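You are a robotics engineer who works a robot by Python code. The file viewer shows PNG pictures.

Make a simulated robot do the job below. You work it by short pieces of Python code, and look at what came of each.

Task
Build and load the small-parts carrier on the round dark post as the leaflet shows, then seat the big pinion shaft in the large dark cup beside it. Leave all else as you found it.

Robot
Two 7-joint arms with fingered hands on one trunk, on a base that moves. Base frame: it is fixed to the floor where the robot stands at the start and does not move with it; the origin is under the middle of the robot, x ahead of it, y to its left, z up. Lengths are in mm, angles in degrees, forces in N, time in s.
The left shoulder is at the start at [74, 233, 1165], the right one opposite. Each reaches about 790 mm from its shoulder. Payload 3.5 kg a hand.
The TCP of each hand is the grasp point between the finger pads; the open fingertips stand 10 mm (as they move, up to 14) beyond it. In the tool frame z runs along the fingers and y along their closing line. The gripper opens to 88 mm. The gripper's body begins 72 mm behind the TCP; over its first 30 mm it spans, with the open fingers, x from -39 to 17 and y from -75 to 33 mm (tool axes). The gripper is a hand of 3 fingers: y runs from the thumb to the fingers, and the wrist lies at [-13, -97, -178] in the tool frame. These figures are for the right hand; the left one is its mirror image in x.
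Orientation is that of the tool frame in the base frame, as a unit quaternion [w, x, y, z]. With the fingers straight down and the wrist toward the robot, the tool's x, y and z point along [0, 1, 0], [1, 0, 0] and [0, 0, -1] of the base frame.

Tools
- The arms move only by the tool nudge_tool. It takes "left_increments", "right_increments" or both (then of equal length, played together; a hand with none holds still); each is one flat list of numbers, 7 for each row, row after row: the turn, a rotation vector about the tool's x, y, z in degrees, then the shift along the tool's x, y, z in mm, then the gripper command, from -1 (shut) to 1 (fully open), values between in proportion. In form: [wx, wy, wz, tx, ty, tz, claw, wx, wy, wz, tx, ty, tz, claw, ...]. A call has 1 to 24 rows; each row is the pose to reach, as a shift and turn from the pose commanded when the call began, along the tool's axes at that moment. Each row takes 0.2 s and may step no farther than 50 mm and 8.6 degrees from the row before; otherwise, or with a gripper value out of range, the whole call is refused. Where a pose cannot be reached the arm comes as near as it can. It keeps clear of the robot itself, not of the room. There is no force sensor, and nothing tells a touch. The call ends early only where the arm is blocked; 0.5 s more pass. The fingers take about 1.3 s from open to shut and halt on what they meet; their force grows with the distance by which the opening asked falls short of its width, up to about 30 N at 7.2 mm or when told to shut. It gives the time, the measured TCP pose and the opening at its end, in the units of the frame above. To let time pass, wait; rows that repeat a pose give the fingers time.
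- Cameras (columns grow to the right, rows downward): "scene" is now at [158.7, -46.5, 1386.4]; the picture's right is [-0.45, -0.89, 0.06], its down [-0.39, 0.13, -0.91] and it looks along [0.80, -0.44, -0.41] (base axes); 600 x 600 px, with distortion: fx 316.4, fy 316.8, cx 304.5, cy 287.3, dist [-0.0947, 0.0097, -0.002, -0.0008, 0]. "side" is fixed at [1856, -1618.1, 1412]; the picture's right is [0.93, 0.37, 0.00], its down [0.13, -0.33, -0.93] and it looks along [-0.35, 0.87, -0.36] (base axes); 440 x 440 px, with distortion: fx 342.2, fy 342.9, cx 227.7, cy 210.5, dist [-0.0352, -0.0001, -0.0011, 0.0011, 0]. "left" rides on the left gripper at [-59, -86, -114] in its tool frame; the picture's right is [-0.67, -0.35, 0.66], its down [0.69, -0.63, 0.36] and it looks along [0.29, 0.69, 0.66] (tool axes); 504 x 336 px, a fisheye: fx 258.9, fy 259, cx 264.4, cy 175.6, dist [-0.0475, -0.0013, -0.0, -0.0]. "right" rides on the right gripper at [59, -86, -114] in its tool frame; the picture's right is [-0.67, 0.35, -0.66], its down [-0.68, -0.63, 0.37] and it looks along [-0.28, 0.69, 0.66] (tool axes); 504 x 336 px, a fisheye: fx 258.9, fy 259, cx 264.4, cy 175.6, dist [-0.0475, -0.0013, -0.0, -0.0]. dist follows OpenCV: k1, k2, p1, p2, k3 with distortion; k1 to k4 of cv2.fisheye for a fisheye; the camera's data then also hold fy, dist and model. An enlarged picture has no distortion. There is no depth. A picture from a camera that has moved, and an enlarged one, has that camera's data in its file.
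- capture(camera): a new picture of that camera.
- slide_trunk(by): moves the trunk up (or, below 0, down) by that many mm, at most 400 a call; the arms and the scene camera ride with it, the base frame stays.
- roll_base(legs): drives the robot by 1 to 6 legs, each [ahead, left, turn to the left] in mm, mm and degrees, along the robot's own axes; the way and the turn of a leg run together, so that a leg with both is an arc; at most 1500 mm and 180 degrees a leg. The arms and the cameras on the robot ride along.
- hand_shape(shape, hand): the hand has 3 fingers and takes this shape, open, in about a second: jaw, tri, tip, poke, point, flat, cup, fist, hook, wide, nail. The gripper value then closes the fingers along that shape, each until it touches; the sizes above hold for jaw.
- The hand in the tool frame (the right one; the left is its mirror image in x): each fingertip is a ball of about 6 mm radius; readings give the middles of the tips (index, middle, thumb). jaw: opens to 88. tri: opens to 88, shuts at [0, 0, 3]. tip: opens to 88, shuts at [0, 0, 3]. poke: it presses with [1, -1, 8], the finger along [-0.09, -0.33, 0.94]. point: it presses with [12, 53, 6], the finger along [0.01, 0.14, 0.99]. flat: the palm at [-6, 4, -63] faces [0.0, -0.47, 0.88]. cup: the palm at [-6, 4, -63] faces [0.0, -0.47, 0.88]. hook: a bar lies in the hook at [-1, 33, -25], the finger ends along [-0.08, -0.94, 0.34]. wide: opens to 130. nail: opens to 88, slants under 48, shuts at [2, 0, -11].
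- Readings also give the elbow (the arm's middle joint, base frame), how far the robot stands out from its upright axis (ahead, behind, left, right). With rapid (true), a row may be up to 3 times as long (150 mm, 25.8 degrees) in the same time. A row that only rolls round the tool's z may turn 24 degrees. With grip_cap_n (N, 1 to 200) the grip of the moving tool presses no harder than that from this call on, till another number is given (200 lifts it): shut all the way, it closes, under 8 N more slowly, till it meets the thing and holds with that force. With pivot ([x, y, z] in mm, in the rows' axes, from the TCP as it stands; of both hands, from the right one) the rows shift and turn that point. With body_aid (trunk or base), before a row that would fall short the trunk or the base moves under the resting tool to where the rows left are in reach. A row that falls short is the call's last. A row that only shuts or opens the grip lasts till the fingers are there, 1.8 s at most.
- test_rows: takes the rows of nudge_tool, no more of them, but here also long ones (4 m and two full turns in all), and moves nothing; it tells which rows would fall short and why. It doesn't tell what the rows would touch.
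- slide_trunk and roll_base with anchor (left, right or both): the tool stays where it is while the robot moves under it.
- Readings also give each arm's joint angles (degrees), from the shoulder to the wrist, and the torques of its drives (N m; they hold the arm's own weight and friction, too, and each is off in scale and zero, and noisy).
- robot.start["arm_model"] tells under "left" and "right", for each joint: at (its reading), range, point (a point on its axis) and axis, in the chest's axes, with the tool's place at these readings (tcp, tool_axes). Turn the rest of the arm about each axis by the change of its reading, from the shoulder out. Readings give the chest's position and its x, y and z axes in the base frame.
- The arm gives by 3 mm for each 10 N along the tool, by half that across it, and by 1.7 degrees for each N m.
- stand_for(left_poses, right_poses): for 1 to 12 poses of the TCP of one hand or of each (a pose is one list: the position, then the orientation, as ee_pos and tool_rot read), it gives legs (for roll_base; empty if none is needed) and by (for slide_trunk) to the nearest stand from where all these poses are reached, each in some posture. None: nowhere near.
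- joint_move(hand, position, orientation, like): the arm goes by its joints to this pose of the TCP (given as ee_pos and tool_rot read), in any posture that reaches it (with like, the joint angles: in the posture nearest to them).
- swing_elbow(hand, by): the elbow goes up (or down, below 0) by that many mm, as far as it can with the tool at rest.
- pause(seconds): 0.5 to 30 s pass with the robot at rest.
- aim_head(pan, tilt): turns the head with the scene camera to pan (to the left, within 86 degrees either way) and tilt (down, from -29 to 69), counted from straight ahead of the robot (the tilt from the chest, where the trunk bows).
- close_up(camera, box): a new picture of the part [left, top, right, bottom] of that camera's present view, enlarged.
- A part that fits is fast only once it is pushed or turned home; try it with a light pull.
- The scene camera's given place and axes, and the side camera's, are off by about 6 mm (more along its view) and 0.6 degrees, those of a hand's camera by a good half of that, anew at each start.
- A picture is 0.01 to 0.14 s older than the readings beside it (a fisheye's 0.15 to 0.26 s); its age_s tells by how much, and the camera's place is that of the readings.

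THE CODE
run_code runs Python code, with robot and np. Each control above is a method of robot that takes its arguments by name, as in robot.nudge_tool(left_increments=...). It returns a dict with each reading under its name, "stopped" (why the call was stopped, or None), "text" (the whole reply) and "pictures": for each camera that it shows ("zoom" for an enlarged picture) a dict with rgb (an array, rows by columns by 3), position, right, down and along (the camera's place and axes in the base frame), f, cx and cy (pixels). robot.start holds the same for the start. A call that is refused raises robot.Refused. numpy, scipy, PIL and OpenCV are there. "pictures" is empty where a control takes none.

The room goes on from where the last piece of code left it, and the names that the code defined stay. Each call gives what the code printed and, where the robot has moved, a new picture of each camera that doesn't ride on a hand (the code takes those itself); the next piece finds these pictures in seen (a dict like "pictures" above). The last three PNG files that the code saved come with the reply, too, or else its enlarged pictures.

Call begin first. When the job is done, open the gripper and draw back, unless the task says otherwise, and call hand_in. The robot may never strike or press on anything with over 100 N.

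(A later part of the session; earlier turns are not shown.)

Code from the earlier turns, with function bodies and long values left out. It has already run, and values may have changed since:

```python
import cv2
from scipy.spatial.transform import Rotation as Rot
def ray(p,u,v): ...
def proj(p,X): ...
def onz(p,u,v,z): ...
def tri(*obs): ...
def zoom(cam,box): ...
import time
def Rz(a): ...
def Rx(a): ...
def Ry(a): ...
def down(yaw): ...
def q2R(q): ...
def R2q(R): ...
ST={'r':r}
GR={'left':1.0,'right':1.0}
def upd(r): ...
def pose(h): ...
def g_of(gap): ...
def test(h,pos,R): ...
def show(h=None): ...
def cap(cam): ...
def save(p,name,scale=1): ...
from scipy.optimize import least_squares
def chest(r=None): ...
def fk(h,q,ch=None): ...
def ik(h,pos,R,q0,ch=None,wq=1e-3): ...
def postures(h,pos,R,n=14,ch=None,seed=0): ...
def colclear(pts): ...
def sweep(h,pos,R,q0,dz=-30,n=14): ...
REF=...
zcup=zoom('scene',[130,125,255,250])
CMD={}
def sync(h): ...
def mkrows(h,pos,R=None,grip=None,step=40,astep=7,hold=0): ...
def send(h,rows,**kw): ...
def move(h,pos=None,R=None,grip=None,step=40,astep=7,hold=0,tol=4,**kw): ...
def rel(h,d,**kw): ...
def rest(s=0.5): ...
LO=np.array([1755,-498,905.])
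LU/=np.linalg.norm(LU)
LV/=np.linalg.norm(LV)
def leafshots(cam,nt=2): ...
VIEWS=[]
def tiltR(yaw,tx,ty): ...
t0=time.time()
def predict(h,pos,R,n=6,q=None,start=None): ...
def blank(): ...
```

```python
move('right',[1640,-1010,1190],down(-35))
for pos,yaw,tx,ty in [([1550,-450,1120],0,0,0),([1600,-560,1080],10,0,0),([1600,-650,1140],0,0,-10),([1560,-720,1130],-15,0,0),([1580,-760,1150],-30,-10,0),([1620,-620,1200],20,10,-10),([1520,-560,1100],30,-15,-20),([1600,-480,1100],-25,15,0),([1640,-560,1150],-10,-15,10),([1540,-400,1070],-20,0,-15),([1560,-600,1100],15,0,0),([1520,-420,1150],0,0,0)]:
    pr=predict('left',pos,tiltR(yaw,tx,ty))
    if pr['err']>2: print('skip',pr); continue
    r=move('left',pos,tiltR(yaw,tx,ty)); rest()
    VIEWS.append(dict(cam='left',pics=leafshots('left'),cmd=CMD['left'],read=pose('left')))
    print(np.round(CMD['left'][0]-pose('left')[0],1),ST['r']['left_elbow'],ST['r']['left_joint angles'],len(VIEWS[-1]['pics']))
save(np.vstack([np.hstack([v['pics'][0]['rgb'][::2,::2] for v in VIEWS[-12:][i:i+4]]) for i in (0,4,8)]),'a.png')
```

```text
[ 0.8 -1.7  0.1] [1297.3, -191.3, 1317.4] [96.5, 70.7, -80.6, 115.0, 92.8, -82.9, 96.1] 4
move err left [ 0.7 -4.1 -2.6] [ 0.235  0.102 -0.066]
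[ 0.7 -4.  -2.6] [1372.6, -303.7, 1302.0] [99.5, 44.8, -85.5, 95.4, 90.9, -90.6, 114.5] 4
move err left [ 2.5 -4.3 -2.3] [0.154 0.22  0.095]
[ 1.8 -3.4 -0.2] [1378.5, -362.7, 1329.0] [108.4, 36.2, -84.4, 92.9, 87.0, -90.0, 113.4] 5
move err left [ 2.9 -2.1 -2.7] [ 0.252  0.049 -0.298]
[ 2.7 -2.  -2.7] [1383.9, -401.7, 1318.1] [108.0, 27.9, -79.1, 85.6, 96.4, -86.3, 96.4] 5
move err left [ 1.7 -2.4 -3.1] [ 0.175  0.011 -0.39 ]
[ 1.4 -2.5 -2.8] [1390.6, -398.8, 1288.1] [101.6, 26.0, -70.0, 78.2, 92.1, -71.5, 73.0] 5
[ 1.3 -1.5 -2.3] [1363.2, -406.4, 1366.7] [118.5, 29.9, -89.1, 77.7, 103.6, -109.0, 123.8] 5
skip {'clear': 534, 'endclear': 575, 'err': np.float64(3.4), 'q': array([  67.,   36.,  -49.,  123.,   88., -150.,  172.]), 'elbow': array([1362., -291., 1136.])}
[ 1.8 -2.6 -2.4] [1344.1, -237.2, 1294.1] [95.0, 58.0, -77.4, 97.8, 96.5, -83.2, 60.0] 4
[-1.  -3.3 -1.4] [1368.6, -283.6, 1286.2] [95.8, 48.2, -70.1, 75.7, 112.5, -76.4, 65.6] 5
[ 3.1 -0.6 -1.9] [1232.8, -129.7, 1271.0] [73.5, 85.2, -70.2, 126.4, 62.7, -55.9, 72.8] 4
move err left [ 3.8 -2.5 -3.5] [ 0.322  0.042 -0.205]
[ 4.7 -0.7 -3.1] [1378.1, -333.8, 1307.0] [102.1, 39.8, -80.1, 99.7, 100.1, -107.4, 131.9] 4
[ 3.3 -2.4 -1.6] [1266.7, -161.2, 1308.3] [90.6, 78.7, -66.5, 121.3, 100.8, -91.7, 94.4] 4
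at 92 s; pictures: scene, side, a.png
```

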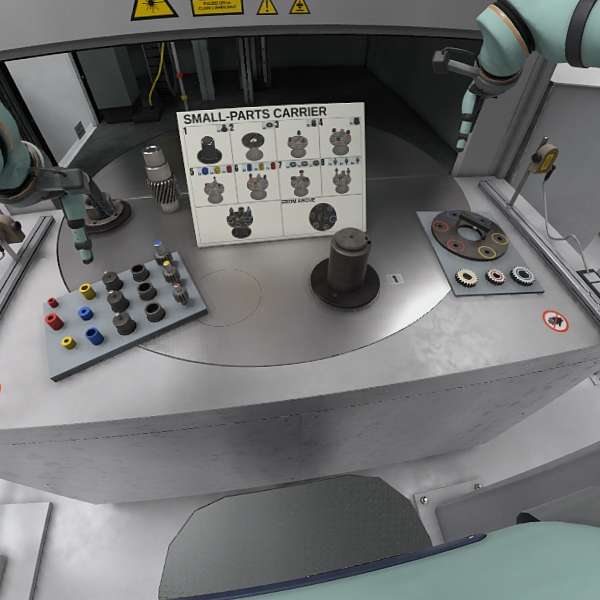

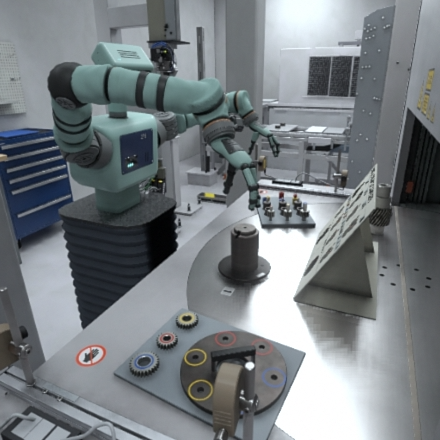

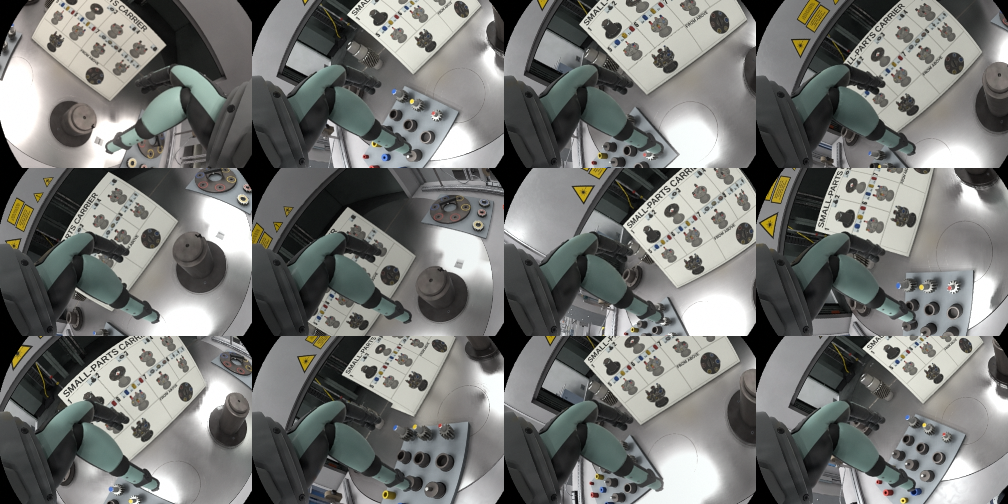

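```python
REF=[zoom('scene',b) for b in ([172,100,282,200],[268,95,378,195],[180,160,280,255],[272,155,372,250])]
PX=2.0; TW,TH=840,600
ss,tt=np.meshgrid(np.arange(TW)/PX,(TH-1-np.arange(TH))/PX)
HM=np.c_[LU,LV,LO]; hv=np.array([0,0,1.])
def st2X(st,HM_=None,hv_=None):
    HM_=HM if HM_ is None else HM_; hv_=hv if hv_ is None else hv_
    a=np.c_[st,np.ones(len(st))]; return (a@HM_.T)/(a@hv_)[:,None]
def gray(p): return cv2.cvtColor(np.ascontiguousarray(p['rgb']),cv2.COLOR_RGB2GRAY).astype(np.float32)
def warp(p):
    X=st2X(np.c_[ss.ravel(),tt.ravel()]); uv=proj(p,X).reshape(TH,TW,2).astype(np.float32)
    front=((X-p['position'])@p['along']>20).reshape(TH,TW)
    g=gray(p); H,W=g.shape
    m=front&(uv[...,0]>1)&(uv[...,0]<W-2)&(uv[...,1]>1)&(uv[...,1]<H-2)
    return cv2.remap(g,uv[...,0],uv[...,1],cv2.INTER_CUBIC),m
acc=np.zeros((TH,TW));wt=np.zeros((TH,TW))
for p in REF:
    w,m=warp(p); d=cv2.distanceTransform(np.pad(m,1).astype(np.uint8),cv2.DIST_L2,3)[1:-1,1:-1]; acc+=w*d; wt+=d
TEX=(acc/np.maximum(wt,1e-6)).astype(np.float32)
def keypts(TEX):
    mask=np.zeros((TH,TW),np.uint8); mask[45:-45,40:-45]=1
    return np.round(cv2.goodFeaturesToTrack(cv2.GaussianBlur(TEX,(0,0),1.5),170,0.03,24,mask=mask,blockSize=15)[:,0]).astype(int)
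KP=keypts(TEX)
def match(p,srch=24,hp=18,thr=0.85):
    w,m=warp(p); w=cv2.GaussianBlur(w,(0,0),1.0); T=cv2.GaussianBlur(TEX,(0,0),1.0); out=[]
    P=srch+hp; w=np.pad(w,P,mode='edge'); m=np.pad(m,P)
    for i,(x,y) in enumerate(KP):
        if not m[y+P-hp:y+P+hp+1,x+P-hp:x+P+hp+1].all(): continue
        c=cv2.matchTemplate(w[y:y+2*P+1,x:x+2*P+1],T[y-hp:y+hp+1,x-hp:x+hp+1],cv2.TM_CCOEFF_NORMED)
        j,k=np.unravel_index(np.argmax(c),c.shape)
        if c[j,k]<thr or j in(0,2*srch) or k in(0,2*srch): continue
        if not m[y+j:y+j+2*hp+1,x+k:x+k+2*hp+1].all(): continue
        n=c[j-1:j+2,k-1:k+2].astype(float); g=np.array([n[1,2]-n[1,0],n[2,1]-n[0,1]])/2
        Hh=np.array([[n[1,2]+n[1,0]-2*n[1,1],(n[2,2]+n[0,0]-n[0,2]-n[2,0])/4],[0,n[2,1]+n[0,1]-2*n[1,1]]]);Hh[1,0]=Hh[0,1]
        try: dd=-np.linalg.solve(Hh,g)
        except Exception: continue
        if np.abs(dd).max()>1.5: continue
        xs,ys=x+k-srch+dd[0],y+j-srch+dd[1]
        X=st2X(np.array([[xs/PX,(TH-1-ys)/PX]]))[0]-p['position']
        v=camR(p).T@X; out.append([x/PX,(TH-1-y)/PX,*(v/np.linalg.norm(v))])
    return np.array(out).reshape(-1,5)
def camR(p): return np.c_[p['right'],p['down'],p['along']]
for v in VIEWS:
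    v['obs']=np.vstack([match(p,40) for p in v['pics'][1:]])
print([len(v['obs']) for v in VIEWS])
im=cv2.cvtColor(np.clip(TEX,0,255).astype(np.uint8),cv2.COLOR_GRAY2RGB)
for x,y in KP: cv2.circle(im,(int(x),int(y)),3,(255,0,0),1)
save(im,'a.png')
```

```text
[290, 200, 256, 171, 162, 263, 220, 270, 260, 207, 269, 288, 90, 161, 244, 127, 106, 261, 82, 151, 70, 169, 89]
at 92 s; pictures: a.png
```

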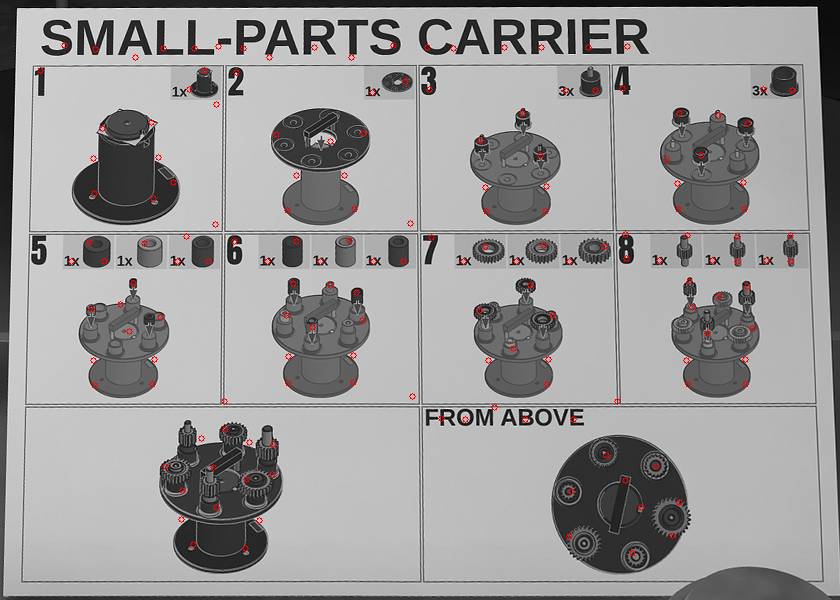

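```python
def rv(w): return Rot.from_rotvec(w,degrees=True).as_matrix()
def orth(A):
    U,_,Vt=np.linalg.svd(A); return U@Vt
def BA(VIEWS):
    n=len(VIEWS); ci={'left':0,'right':1}
    def unpack(x):
        H_=HM+x[:9].reshape(3,3)*np.array([0.01,0.01,1]); h_=hv+np.r_[x[9:11]*1e-5,0]
        H_=H_+np.outer(LO,h_-hv)
        return H_,h_,x[11:23].reshape(2,6),x[23:].reshape(n,6)
    def f(x):
        H_,h_,M,N=unpack(x); res=[]
        for v,e in zip(VIEWS,N):
            p=v['pics'][0]; C=orth(camR(p)); m=M[ci[v['cam']]]
            R=rv(e[3:])@C@rv(m[3:]); o=p['position']+C@m[:3]+e[:3]
            d=(st2X(v['obs'][:,:2],H_,h_)-o)@R; d/=np.linalg.norm(d,axis=1)[:,None]
            res.append(((d-v['obs'][:,2:])/0.0005).ravel())
        pri=np.r_[(N/np.array([1,1,1,.13,.13,.13])).ravel(),(M/np.array([3,3,3,.4,.4,.4])).ravel()]
        r_=np.concatenate(res); r_=np.sign(r_)*np.sqrt(np.log1p((r_/2)**2))*2
        return np.r_[r_,pri]
    s=least_squares(f,np.zeros(23+6*n),max_nfev=25,x_scale='jac')
    return unpack(s.x),s
t0=time.time()
for v in VIEWS: v['full']=v['obs']; v['obs']=v['obs'][::max(1,len(v['obs'])//70)]
(H_,h_,M,N),s=BA(VIEWS)
print(time.time()-t0,'rms',np.median(np.abs(s.fun)))
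print(M); print(N)
HM,hv=H_,h_
print(st2X(np.array([[0,0],[415,0],[0,295],[415,295.]])))
```

```text
12.047142744064331 rms 0.25500661009469033
[[ 2.117 -0.086  0.936 -0.052  0.178 -0.067]
 [-2.045 -0.84  -2.55  -0.36   0.169 -0.221]]
[[ 0.104 -0.485 -0.434 -0.06   0.024  0.037]
 [-1.22  -0.049  0.384  0.021 -0.053  0.032]
 [-0.479 -0.039  0.228 -0.021  0.038  0.031]
 [-0.416 -0.766 -0.191 -0.031  0.022 -0.048]
 [ 0.108 -0.197  0.65  -0.068  0.024 -0.092]
 [ 0.239  0.446  0.077 -0.081 -0.003  0.004]
 [ 0.664  0.486 -0.323 -0.035 -0.029  0.012]
 [-0.055 -0.15   0.43   0.042  0.044  0.057]
 [-0.39   0.079  0.273  0.039 -0.009 -0.016]
 [ 0.704 -0.513 -0.72   0.112 -0.046 -0.053]
 [-0.323  0.631  0.825  0.058 -0.009  0.071]
 [ 0.325  0.449 -0.611  0.029  0.03  -0.047]
 [ 0.079  0.133  0.262  0.006 -0.033  0.052]
 [-0.796 -0.366 -0.149 -0.002 -0.055 -0.012]
 [ 0.658  0.244  0.325 -0.011  0.033  0.014]
 [ 0.255 -0.561 -0.325  0.033  0.01   0.044]
 [ 0.055  0.215 -0.021  0.021 -0.035 -0.045]
 [ 0.189 -1.13  -0.09   0.033 -0.107  0.042]
 [-1.1   -0.019  0.905 -0.119 -0.009 -0.03 ]
 [ 0.391  0.948 -0.127  0.    -0.003  0.017]
 [ 0.128 -0.047 -0.659  0.067  0.089  0.019]
 [ 1.025  0.022 -0.198 -0.067  0.061 -0.023]
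 [-0.146  0.67  -0.509  0.048  0.059 -0.068]]
[[1751.536 -483.479  903.483]
 [1742.558 -899.999  903.391]
 [1902.537 -479.235 1164.811]
 [1892.751 -915.629 1164.056]]
at 92 s; pictures: none, as the robot has not moved
```

```python
MOUNT={'left':M[0].copy(),'right':M[1].copy(),'scene':np.zeros(6),'side':np.zeros(6)}
def fix(p,cam,e=None):
    p=p.get('raw',p); m=MOUNT[cam]; e=np.zeros(6) if e is None else e
    C=orth(camR(p)); R=rv(e[3:])@C@rv(m[3:]); o=p['position']+C@m[:3]+e[:3]
    q=dict(p); q.update(position=o,right=R[:,0],down=R[:,1],along=R[:,2],raw=p,cam=cam); return q
for v,e in zip(VIEWS,N):
    v['full']=np.vstack([match(fix(p,v['cam'],e),5,thr=0.9) for p in v['pics'][1:]])
    v['obs']=v['full'][::max(1,len(v['full'])//90)]
(H_,h_,M,N),s=BA(VIEWS); HM,hv=H_,h_
print('rms',np.median(np.abs(s.fun))); print(M, N.std(0))
MOUNT['left']=M[0].copy(); MOUNT['right']=M[1].copy()
def solve_e(p,cam,obs,sp=0.7,sa=0.07):
    X=st2X(obs[:,:2]); p0=fix(p,cam); C=camR(p0); o=p0['position']
    def f(e):
        d=(X-o-e[:3])@(rv(e[3:])@C); d/=np.linalg.norm(d,axis=1)[:,None]
        r_=((d-obs[:,2:])/0.0004).ravel(); r_=np.sign(r_)*np.sqrt(np.log1p((r_/2)**2))*2
        return np.r_[r_,e[:3]/sp,e[3:]/sa]
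    s=least_squares(f,np.zeros(6)); return s.x,np.median(np.abs(s.fun))*0.4
# scene mount from the reference pictures
o=np.vstack([match(fix(p,'scene'),24) for p in REF]); e,rr=solve_e(REF[0],'scene',o,6,0.6); print('scene',e,rr,len(o))
C=orth(camR(REF[0])); MOUNT['scene']=np.r_[C.T@e[:3],C.T@e[3:]]
# tool pose from a hand picture
CAMT={}
for h in ['left','right']:
    Ts=[];Rs=[]
    for v in VIEWS:
        if v['cam']!=h: continue
        p=v['pics'][0]; pr,Rr=v['read']; Ts.append(Rr.T@(p['position']-pr)); Rs.append(Rr.T@camR(p))
    CAMT[h]=(np.mean(Ts,0),orth(np.mean(Rs,0))); print(h,CAMT[h][0],np.std(Ts,0))
def toolpose(p):
    h=p['cam']; m=MOUNT[h]; C=camR(p)@rv(m[3:]).T; o=p['position']-C@m[:3]
    R=C@CAMT[h][1].T; return o-R@CAMT[h][0],R
for v,e in zip(VIEWS,N):
    tp,R=toolpose(fix(v['pics'][0],v['cam'],e)); print(v['cam'],np.round(tp-v['cmd'][0],1),np.round(np.degrees(Rot.from_matrix(R@v['cmd'][1].T).as_rotvec()),2))
```

```text
rms 0.13535524667635748
[[ 2.225  0.006  0.995 -0.042  0.173 -0.065]
 [-2.091 -0.824 -2.529 -0.367  0.17  -0.225]] [0.558 0.441 0.472 0.05  0.048 0.046]
scene [-3.434  5.22   4.322  0.671  0.164  0.324] 0.21294437550836642 7
left [ -59.118  -86.201 -114.113] [0.727 0.551 0.62 ]
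right [  58.903  -85.718 -113.508] [0.729 0.741 0.741]
right [0.2 1.3 0.5] [0.14 0.08 0.01]
right [ 1.3  0.7 -1.9] [-0.23  0.14  0.24]
right [1.3 0.8 0.2] [-0.21 -0.11  0.12]
right [0.7 2.7 0.3] [-0.08  0.1  -0.05]
right [0.6 2.  1.7] [-0.08  0.08  0.04]
right [-1.8  1.4  0.6] [ 0.16 -0.01  0.16]
right [-0.  -0.7  0.8] [-0.02  0.23  0.16]
right [-0.1  1.4  0.2] [ 0.    0.01 -0.07]
right [-0.7 -1.   0.8] [-0.23 -0.06  0.36]
right [-0.7  2.3  0.8] [-0.12 -0.24  0.25]
right [0.4 2.3 0.2] [ 0.   -0.21  0.17]
right [1.2 0.2 0.5] [0.23 0.08 0.05]
left [-1.3  1.6  0.2] [-0.27 -0.08  0.19]
left [-1.   3.4  2.3] [-0.17 -0.15  0.07]
left [-1.9  2.6  1.1] [-0.06 -0.13 -0.1 ]
left [-2.7  2.2  2.7] [-0.34 -0.01  0.31]
left [-1.9  1.8  2.2] [-0.28  0.06  0.37]
left [-0.8  1.7  1.9] [-0.12  0.14  0.11]
left [-1.3  3.1  2.3] [-0.31 -0.19  0.24]
left [0.5 3.6 1.4] [-0.2   0.16  0.07]
left [-2.8  1.5  2. ] [-0.16  0.03  0.15]
left [-3.7  1.2  3.2] [-0.21  0.06 -0.01]
left [-3.5  2.4  1.8] [-0.23 -0.25  0.04]
at 92 s; pictures: none, as the robot has not moved
```

```python
def fit_e(pics,cam,sp=0.7,sa=0.07,s0=10):
    e=np.zeros(6)
    for srch,thr in ((s0,0.8),(4,0.9)):
        o=np.vstack([match(fix(p,cam,e),srch,thr=thr) for p in pics]+[np.zeros((0,5))])
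        if len(o)<6: return np.zeros(6),0,len(o)
        e,rr=solve_e(pics[0],cam,o,sp,sa)
    return e,rr,len(o)
for it in range(3):
    e,rr,n=fit_e(REF,'scene',8,0.8,50 if it==0 else 12); print(e,rr,n)
    C=orth(camR(REF[0])); q=fix(REF[0],'scene',e)
    MOUNT['scene']=np.r_[C.T@(q['position']-REF[0]['position']),Rot.from_matrix(C.T@camR(q)).as_rotvec(degrees=True)]
print(MOUNT['scene'])
E={}; RAW={}
def locate(cam,verbose=True):
    pics=leafshots(cam); RAW[cam]=pics[0]
    e,rr,n=fit_e(pics[1:],cam,*( (1.5,0.12,14) if cam=='scene' else (0.7,0.07,10))) if len(pics)>1 else (np.zeros(6),0,0)
    E[cam]=e; p=fix(pics[0],cam,e)
    if verbose: print('loc',cam,np.round(e,2),'n',n,'res %.2f'%rr)
    return p
def look(cam,X,size):
    p=fix(RAW[cam],cam,E[cam]); X=np.array(X,float); d=X-p['position']; d/=np.linalg.norm(d)
    a=np.cross(d,p['down']);a/=np.linalg.norm(a);b=np.cross(d,a)
    uv=proj(p,[X+size/2*(a*np.cos(t)+b*np.sin(t)) for t in np.linspace(0,6.28,12)])
    H,W=p['rgb'].shape[:2]; lo=np.clip(uv.min(0),0,[W-8,H-8]); hi=np.clip(uv.max(0),lo+8,[W,H])
    z=zoom(cam,[*lo,*hi])
    if np.abs(z['position']-RAW[cam]['position']).max()>0.3: z['position']=RAW[cam]['position']
    for k in('position','right','down','along'): z[k]=RAW[cam][k]
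    return fix(z,cam,E[cam])
def upright(p,X,size,n=500,up=(0,0,1)):
    # virtual camera looking at X with the world's up as its up
    X=np.array(X,float); d=X-p['position']; D=np.linalg.norm(d); d/=D
    r_=np.cross(d,up); r_/=np.linalg.norm(r_); dn=np.cross(d,r_); f=n*D/size
    u,v=np.meshgrid(np.arange(n),np.arange(n)); P=p['position']+100*(d+((u.ravel()-n/2)/f)[:,None]*r_+((v.ravel()-n/2)/f)[:,None]*dn)
    uv=proj(p,P).reshape(n,n,2).astype(np.float32)
    return dict(position=p['position'],right=r_,down=dn,along=d,f=f,cx=n/2,cy=n/2,rgb=cv2.remap(np.ascontiguousarray(p['rgb']),uv[...,0],uv[...,1],cv2.INTER_CUBIC),cam=p.get('cam'))
def ulook(cam,X,size,n=500): return upright(look(cam,X,size*1.15),X,size,n)
move('left',[1560,-270,1060],down(10)); rest()
pl=locate('left'); ps=locate('scene')
TA=ulook('left',[1580,-360,935],260,700); TS=ulook('scene',[1570,-340,935],330,700)
save(pl,'a.png'); save(TA,'b.png'); save(TS,'c.png')
```

```text
[-4.186  3.31  -5.789 -0.492 -0.373  0.013] 0.015080843563065216 230
[-0.168  0.093 -0.342 -0.004 -0.028 -0.005] 0.013647269703138327 230
[-0.011  0.003 -0.021 -0.    -0.002 -0.   ] 0.013587012226847692 230
[-7.147  8.089 -4.699  0.207 -0.376 -0.111]
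loc left [0. 0. 0. 0. 0. 0.] n 0 res 0.00
loc scene [ 0.05  0.66 -0.31 -0.02 -0.02 -0.05] n 196 res 0.04
at 94 s; pictures: scene, side, a.png, b.png, c.png
```

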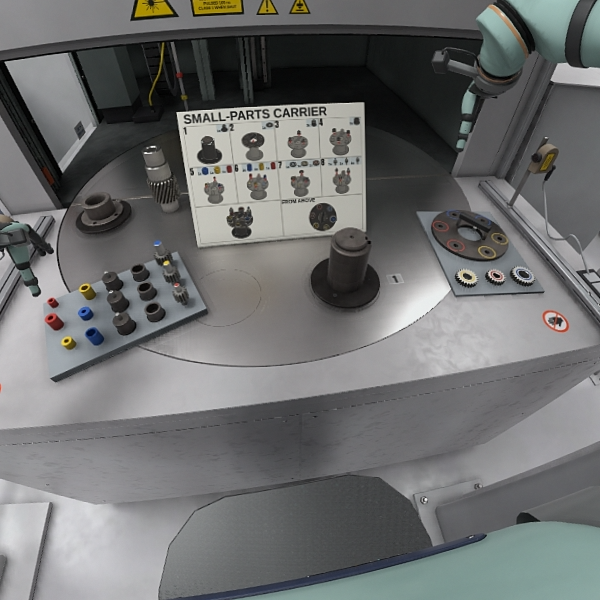

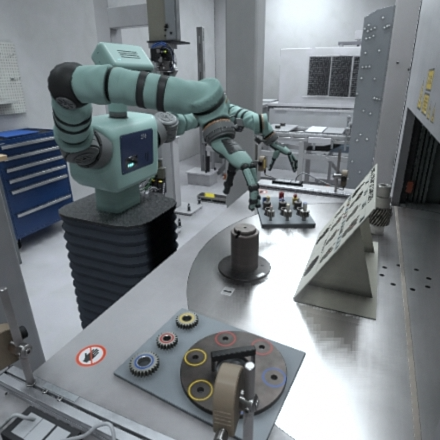

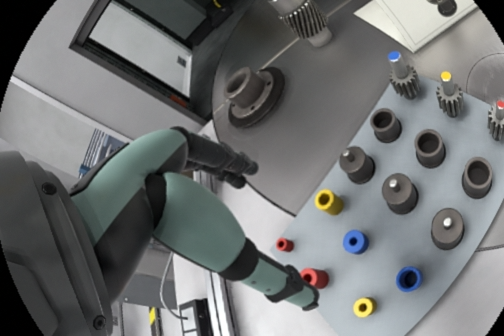

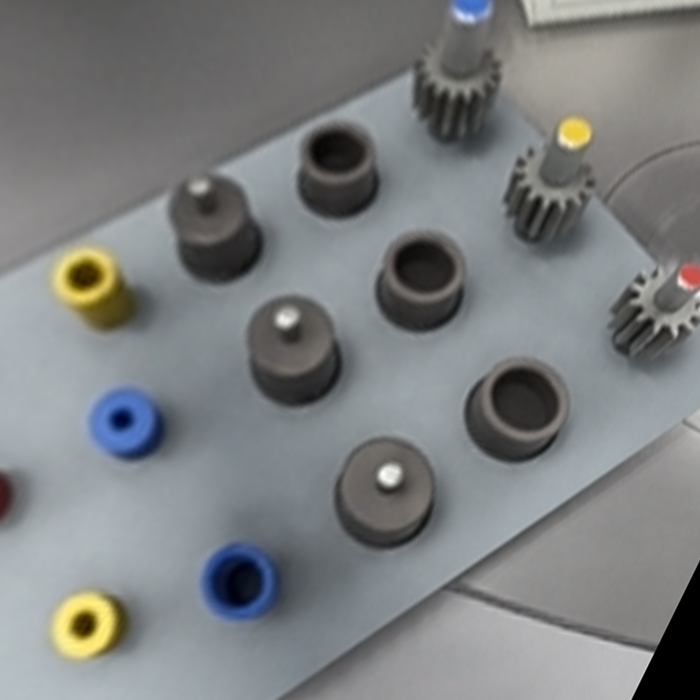

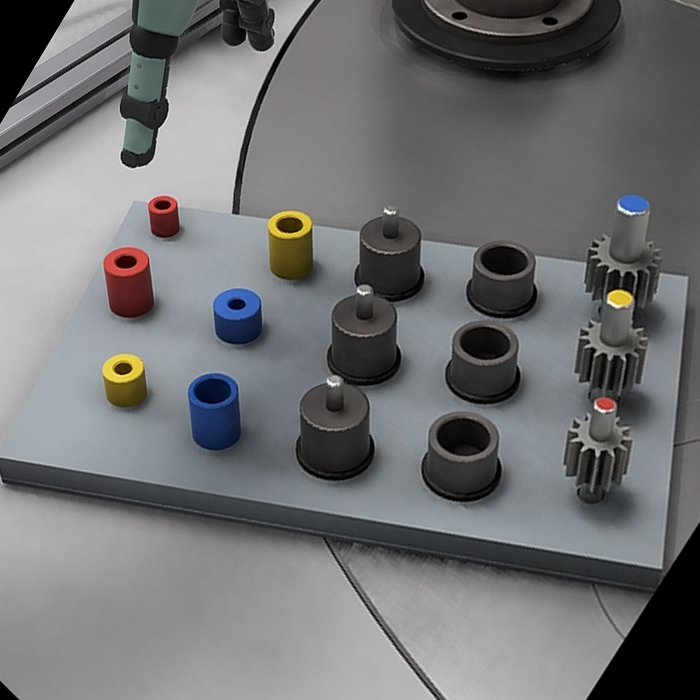

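```python
pts={'pinB':((471,8),(632,203)),'pinY':((574,132),(620,298)),'pinR':((689,277),(604,404)),
'cup1':((337,151),(504,259)),'cup2':((425,263),(485,342)),'cup3':((525,398),(464,434)),
'hol1':((199,187),(390,210)),'hol2':((287,318),(365,289)),'hol3':((391,475),(335,380)),
'slvY':((85,274),(290,222)),'bshB':((122,419),(237,303)),'slvB':((237,582),(213,390)),'bshY':((83,624),(123,367))}
TOP={}
for k,(a,b) in pts.items():
    X,e=tri((TA,*a),(TS,*b)); TOP[k]=X; print(k,np.round(X,1),e)
for k,a,b in [('slvR',(318,279),(127,260)),('bshR',(283,244),(163,204))]:
    X,e=tri((pl,*a),(TS,*b)); TOP[k]=X; print(k,np.round(X,1),e)
def grid(ps,nc=3):
    ims=[p['rgb'] if isinstance(p,dict) else p for p in ps]
    while len(ims)%nc: ims.append(np.zeros_like(ims[0]))
    return np.vstack([np.hstack(ims[i:i+nc]) for i in range(0,len(ims),nc)])
SV={k:[ulook('scene',TOP[k]-[0,0,(25 if k[:3]=='pin' else 15 if k[:3]=='hol' else 8)],(80 if k[:3]=='pin' else 60),400)] for k in TOP}
save(grid([SV[k][0] for k in ['pinB','pinY','pinR','cup3','hol3','slvB']]),'a.png')
save(grid([SV[k][0] for k in ['slvY','slvR','bshB','bshY','bshR','hol1']]),'b.png')
```

```text
pinB [1683.2 -422.6  987.2] [0.0, 0.0]
pinY [1627.8 -446.6  980. ] [0.7, 0.7]
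pinR [1570.3 -469.8  973.7] [0.6, 0.6]
cup1 [1663.1 -369.1  942.2] [0.8, 0.8]
cup2 [1606.2 -393.   941.9] [1.3, 1.3]
cup3 [1548.4 -416.5  942.2] [0.4, 0.4]
hol1 [1640.9 -315.   962.6] [0.4, 0.4]
hol2 [1583.7 -339.2  962.9] [0.3, 0.3]
hol3 [1526.  -363.1  963. ] [0.2, 0.2]
slvY [1622.1 -267.2  945.6] [0.7, 0.7]
bshB [1568.4 -274.1  932.7] [0.5, 0.5]
slvB [1504.9 -310.6  944.3] [0.1, 0.1]
bshY [1501.7 -258.3  932.6] [0.1, 0.1]
slvR [1541.7 -233.   957.6] [3.1, 3.1]
bshR [1606.4 -195.5  935.1] [0.9, 0.9]
at 94 s; pictures: a.png, b.png
```

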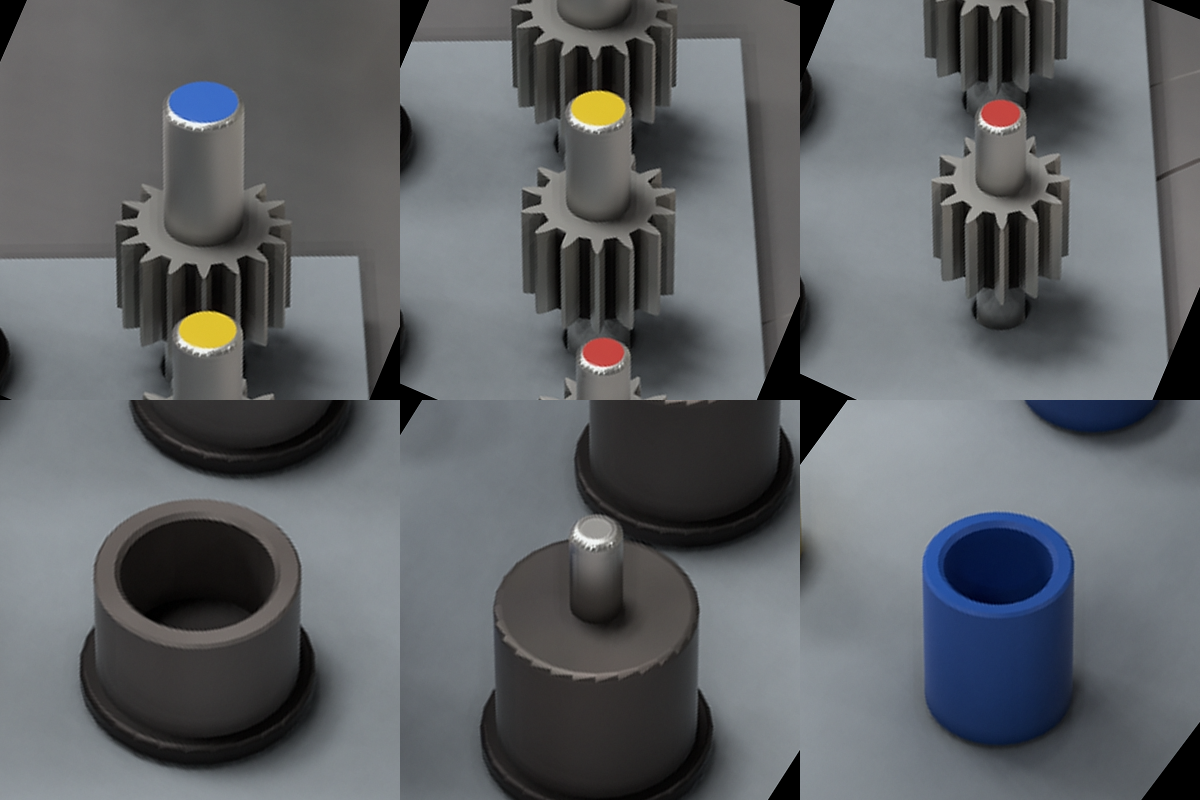

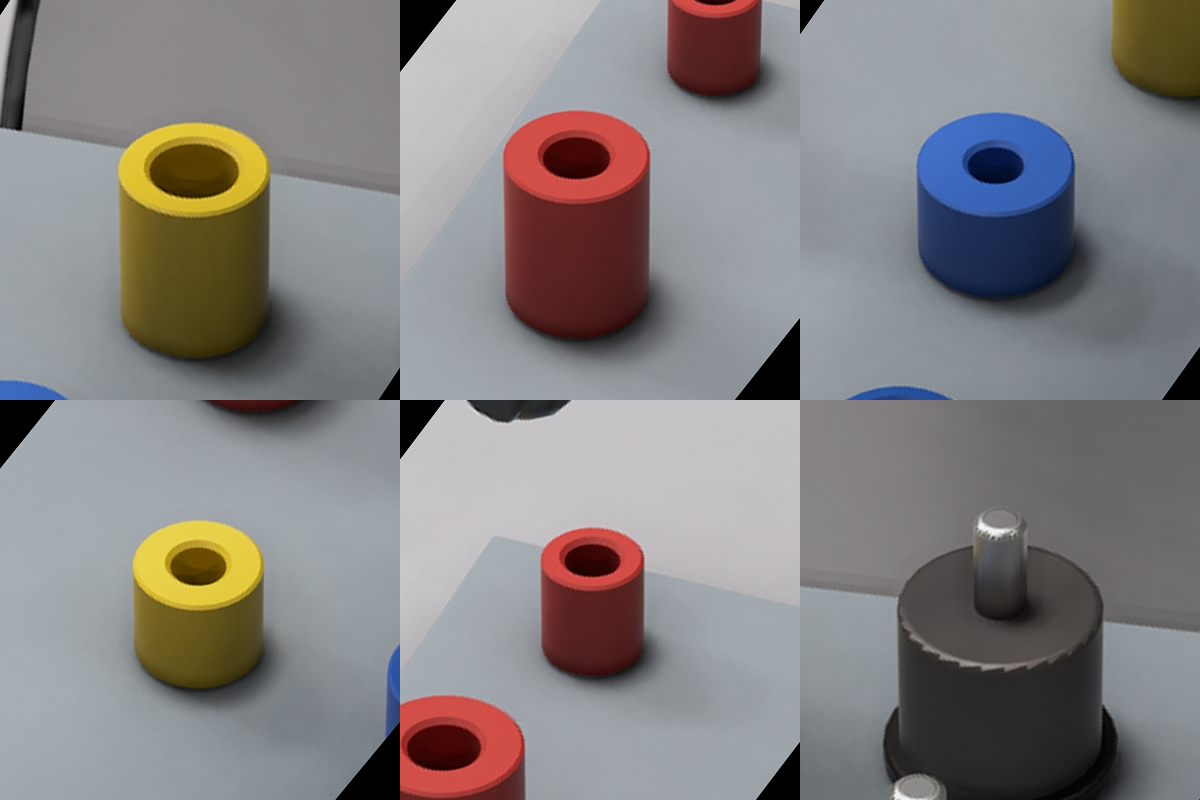

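```python
from scipy.ndimage import map_coordinates, gaussian_filter1d
def basis(ax):
    ax=np.array(ax,float);ax=ax/np.linalg.norm(ax); a=np.cross([0,1,0],ax);a/=np.linalg.norm(a); return a,np.cross(ax,a),ax
def circ(c,r,p=None,arc=None,ax=(0,0,1),n=48,**kw):
    # arc: degrees counted from the direction toward the camera
    a,b,ax=basis(ax); c=np.array(c,float)
    if arc is None: t=np.linspace(0,2*np.pi,n,endpoint=False)
    else:
        d=p['position']-c; t=np.arctan2(d@b,d@a)+np.radians(np.linspace(arc[0],arc[1],n))
    o=np.outer(np.cos(t),a)+np.outer(np.sin(t),b)
    return dict(P=c+r*o,O=o,T=np.cross(ax,o),**kw)
def sil(c,r,z0,z1,p,side,ax=(0,0,1),n=14,**kw):
    a,b,ax=basis(ax); c=np.array(c,float); d=p['position']-c; D=np.hypot(d@a,d@b)
    t=np.arctan2(d@b,d@a)+side*np.arccos(min(1,r/D)); o=np.cos(t)*a+np.sin(t)*b
    return dict(P=c+r*o+np.outer(np.linspace(z0,z1,n),ax),O=np.tile(o,(n,1)),T=np.tile(ax,(n,1)),**kw)
def line(A,B,O,n=10,**kw):
    A=np.array(A,float);B=np.array(B,float);T=(B-A)/np.linalg.norm(B-A)
    return dict(P=np.linspace(A,B,n),O=np.tile(np.array(O,float),(n,1)),T=np.tile(T,(n,1)),**kw)
def chan(p,ch):
    key='_'+ch
    if key not in p:
        im=cv2.GaussianBlur(np.ascontiguousarray(p['rgb']).astype(np.float32),(0,0),1.0)
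        p[key]={'rgb':lambda:np.sqrt(im)*12,'gray':lambda:np.sqrt(im.mean(2,keepdims=True))*12,'sat':lambda:(im.max(2,keepdims=True)-im.min(2,keepdims=True))}[ch]()
    return p[key]
def find(p,F,wmm,gmin=1.5):
    uv=proj(p,F['P']); t=proj(p,F['P']+0.1*F['T'])-uv; t/=np.linalg.norm(t,axis=1)[:,None]+1e-12
    nrm=np.c_[t[:,1],-t[:,0]]; o=proj(p,F['P']+0.1*F['O'])-uv; nrm*=np.where((nrm*o).sum(1)<0,-1,1)[:,None]
    sc=p['f']/np.mean((F['P']-p['position'])@p['along']); w=max(2.5,wmm*sc); s=np.arange(-w-1,w+1.01,0.5)
    im=chan(p,F.get('ch','rgb')); H,W=im.shape[:2]
    prof=0
    for dt in(-1.5,0,1.5):
        xy=uv[:,None,:]+s[None,:,None]*nrm[:,None,:]+dt*t[:,None,:]
        prof=prof+np.stack([map_coordinates(im[...,c],[xy[...,1],xy[...,0]],order=1,mode='nearest') for c in range(im.shape[2])],-1)/3
    g=np.gradient(prof,0.5,axis=1); pol=F.get('pol',0)
    g=np.linalg.norm(g,axis=2)/np.sqrt(g.shape[2]) if pol==0 else pol*g.mean(2)
    pk=np.zeros_like(g); pk[:,1:-1]=np.where((g[:,1:-1]>=g[:,:-2])&(g[:,1:-1]>=g[:,2:]),g[:,1:-1],0)
    k=np.clip(np.argmax(pk*np.exp(-0.5*(s/w)**2),1),1,len(s)-2); i=np.arange(len(k))
    den=g[i,k-1]+g[i,k+1]-2*g[i,k]; d=s[k]+0.5*np.clip(0.5*(g[i,k-1]-g[i,k+1])/np.where(np.abs(den)<1e-6,-1,den),-1,1)
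    ok=(pk[i,k]>gmin)&(uv[:,0]>w)&(uv[:,0]<W-w)&(uv[:,1]>w)&(uv[:,1]<H-w)
    if 'mask' in p:
        ok&=p['mask'][np.clip(uv[:,1].astype(int),0,H-1),np.clip(uv[:,0].astype(int),0,W-1)]
    return uv+d[:,None]*nrm,nrm,ok,sc
def fit(model,x0,pics,sig=None,ws=(2.5,1.5,0.8,0.5,0.4),gmin=1.0,xp=None):
    x=np.array(x0,float); xp=x.copy() if xp is None else np.array(xp,float); sig=np.full(len(x),10.) if sig is None else np.array(sig,float)
    for w in ws:
        D=[[find(p,F,w,gmin) for F in model(x,p)] for p in pics]; c=max(0.08,w/5)
        def raw(x):
            out=[]
            for p,Dp in zip(pics,D):
                Fs=model(x,p)
                if not Fs: continue
                uv=proj(p,np.vstack([F['P'] for F in Fs])); e=np.vstack([d[0] for d in Dp]); nr=np.vstack([d[1] for d in Dp]); ok=np.concatenate([d[2] for d in Dp]); sc=np.concatenate([np.full(len(d[2]),d[3]) for d in Dp])
                out.append((((uv-e)*nr).sum(1)/sc)[ok])
            return np.concatenate(out)
        def f(x):
            r_=raw(x)/c; return np.r_[np.sign(r_)*np.sqrt(np.log1p(r_**2)),(x-xp)/sig]
        s=least_squares(f,x,max_nfev=15); x=s.x
    r_=raw(x); ntot=sum(len(d[2]) for Dp in D for d in Dp)
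    FIT.update(inl=float((np.abs(r_)<0.2).sum()/max(1,ntot)),med=float(np.median(np.abs(r_))) if len(r_) else 9,sd=np.sqrt(np.diag(np.linalg.pinv(s.jac.T@s.jac))))
    return x
FIT={}
def draw(p,Fs,col=(0,255,0)):
    im=np.ascontiguousarray(p['rgb'] if isinstance(p,dict) else p).copy()
    for F in Fs:
        for u,v in proj(p,F['P']):
            if abs(u)<5000 and abs(v)<5000: cv2.circle(im,(int(round(u*16)),int(round(v*16))),14,F.get('col',col),-1,cv2.LINE_AA,4)
    return im
def ortho(p,c,size,n=500):
    # top view of the level plane through c: up = +x, right = -y
    u,v=np.meshgrid(np.arange(n),np.arange(n)); k=size/n
    P=np.c_[c[0]-(v.ravel()-n/2)*k,c[1]-(u.ravel()-n/2)*k,np.full(n*n,c[2])]
    uv=proj(p,P).reshape(n,n,2).astype(np.float32)
    return cv2.remap(np.ascontiguousarray(p['rgb']),uv[...,0],uv[...,1],cv2.INTER_CUBIC)
PS=ulook('scene',[1650,-1150,925],230,600); QS=ulook('scene',[1558,-802,1040],110,600)
print(predict('right',[1660,-1170,1080],down(-35)))
save(grid([PS,QS],2),'a.png')
```

```text
{'clear': 87, 'endclear': 93, 'err': np.float64(0.0), 'q': array([ 101.,   70., -118.,   53.,  -93.,   52., -153.]), 'elbow': array([ 1296., -1071.,  1312.])}
at 94 s; pictures: a.png
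```

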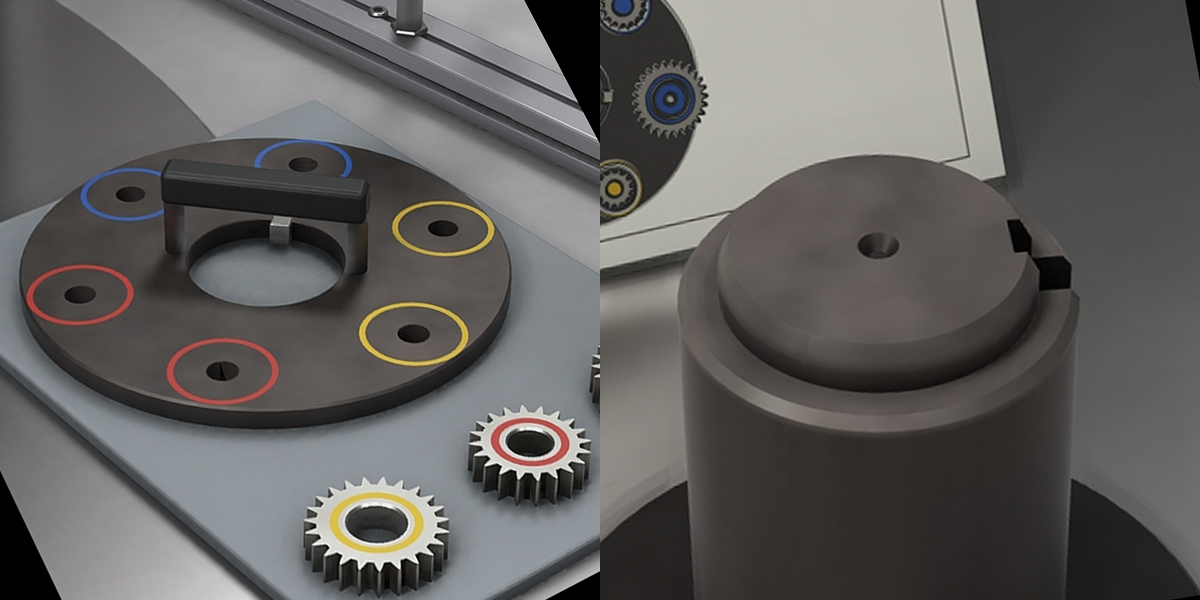

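```python
move('right',[1600,-850,1130],down(-30)); rest(); pr=locate('right'); QR=ulook('right',[1558,-802,1045],110,600)
move('right',[1620,-1050,1130],down(-35))
print(predict('right',[1660,-1180,1070],down(-30)))
move('right',[1660,-1180,1070],down(-30)); rest(); pr=locate('right'); show('right')
PR=ulook('right',[1650,-1150,925],230,600)
save(pr,'a.png'); save(grid([PR,QR],2),'b.png')
```

```text
loc right [-1.02 -0.57  0.15  0.03 -0.02  0.02] n 234 res 0.10
{'clear': 64, 'endclear': 86, 'err': np.float64(0.0), 'q': array([  97.,   71., -113.,   51.,  -90.,   50., -161.]), 'elbow': array([ 1294., -1079.,  1299.])}
loc right [0. 0. 0. 0. 0. 0.] n 0 res 0.00
right [ 1661.1 -1179.7  1071.2] yaw -29.7 z [-0.004, 0.002, -1.0] gap 87.8 elbow [1288.4, -1082.1, 1303.1] q [97.6, 72.0, -113.3, 53.3, -91.1, 50.7, -160.4]
base [1041.7, -631.6, -0.1] out [678.0, 242.0, 580.0, 591.0] chest [1033.5, -631.6, 1216.7] t 100.7
at 101 s; pictures: scene, side, a.png, b.png
```

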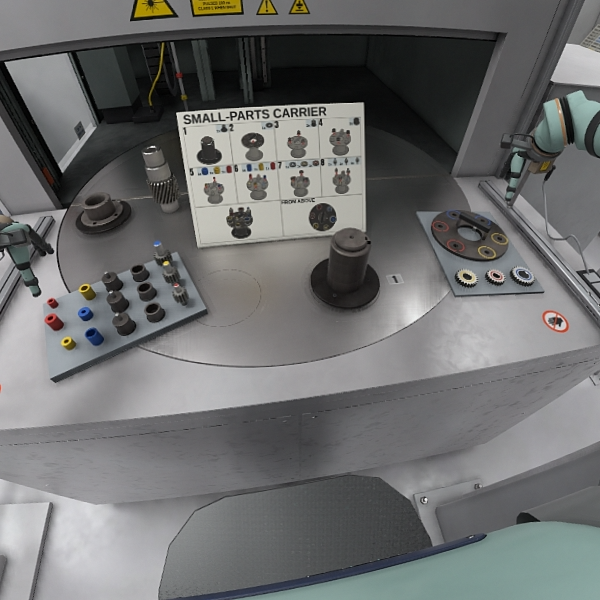

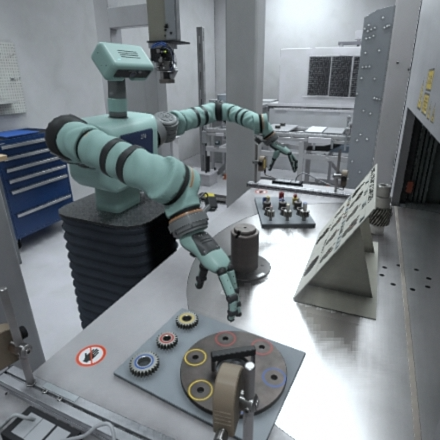

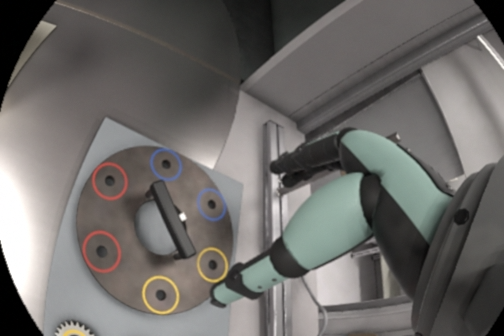

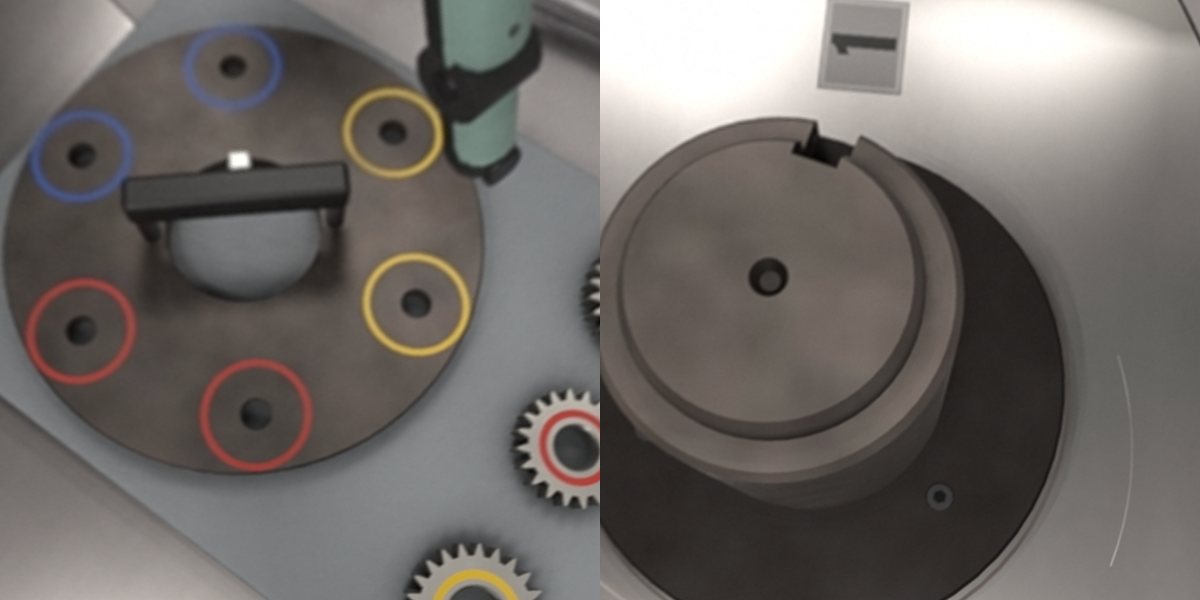

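```python
hs=[((303,163),(233,66)),((130,194),(82,155)),((80,295),(81,330)),((222,371),(256,414)),((413,333),(416,303)),((443,228),(393,132))]
HX=[]
for a,b in hs:
    X,e=tri((PS,*a),(PR,*b)); HX.append(X); print(np.round(X,1),e)
HX=np.array(HX); c=HX.mean(0); print(c,np.linalg.norm(HX-c,axis=1),np.degrees(np.arctan2((HX-c)[:,1],(HX-c)[:,0])))
for n,a,b in [('h top near-left',(161,170),(125,186)),('h top near-right',(366,189),(346,170)),('key top',(280,220),(239,158))]:
    print(n,tri((PS,*a),(PR,*b)))
print('post',tri((QS,279,245),(QR,168,276)))
def platem(x,p):
    c=x[:3]; Fs=[]
    for k in range(6):
        a=np.radians(x[3]+60*k); h=c+x[4]*np.array([np.cos(a),np.sin(a),0])
        Fs+=[circ(h,x[5],ch='sat',pol=-1,n=30),circ(h,x[6],ch='sat',pol=1,n=30),circ(h,x[7],ch='gray',pol=1,n=16)]
    return Fs
a0=np.degrees(np.arctan2(*(HX[0]-c)[1::-1]))
xpl=fit(platem,[*c,a0,73,21,19.3,6],[PS,PR]); print(xpl,FIT)
pc=tri((QS,279,245),(QR,168,276))[0]
def postm(x,p):
    c=x[:3]
    return [circ(c,x[3],n=24),circ(c,x[4],n=60),circ(c-[0,0,x[6]],x[5],p,(-70,70),n=30),circ(c-[0,0,x[8]],x[7],p,(-70,70),n=30),circ(c-[0,0,x[8]+x[10]],x[9],p,(-70,70),n=30)]
xpo=fit(postm,[*pc,3.7,27,29.5,12,35,12,37,2],[QS,QR],ws=(1.5,1,0.6,0.4)); print(xpo,FIT)
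save(grid([draw(PS,platem(xpl,PS)),draw(PR,platem(xpl,PR)),draw(QS,postm(xpo,QS)),draw(QR,postm(xpo,QR))],2),'a.png')
```

```text
[ 1726.8 -1230.3   919.8] [0.4, 0.4]
[ 1762.1 -1163.7   918. ] [0.7, 0.7]
[ 1720.9 -1100.3   917.4] [0.6, 0.6]
[ 1644.8 -1104.2   917.8] [0.6, 0.6]
[ 1610.6 -1171.9   918.2] [0.5, 0.5]
[ 1651.7 -1235.2   918.5] [0.3, 0.3]
[ 1686.107 -1167.622   918.28 ] [74.73  76.047 75.721 75.676 75.676 75.845] [ -57.044    2.932   62.686  123.105 -176.749 -117.014]
h top near-left (array([ 1723.716, -1149.438,   951.911]), [2.0, 2.0])
h top near-right (array([ 1654.845, -1192.417,   954.477]), [0.7, 0.7])
key top (array([ 1703.341, -1193.585,   918.077]), [0.8, 0.8])
post (array([1584.563, -808.348, 1030.975]), [0.1, 0.1])
[ 1686.007 -1167.935   918.305   -56.886    75.892    21.409    17.691     5.679] {'inl': 0.3881578947368421, 'med': 0.2456190680321411, 'sd': array([0.016, 0.015, 0.022, 0.008, 0.012, 0.011, 0.013, 0.017])}
[1584.503 -808.163 1030.968    3.835   28.624   31.005   10.016   37.367    9.887   37.056    4.669] {'inl': 0.8074712643678161, 'med': 0.06433864616280946, 'sd': array([0.016, 0.016, 0.027, 0.022, 0.013, 0.025, 0.045, 0.023, 0.043, 0.039, 0.066])}
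at 101 s; pictures: a.png
```

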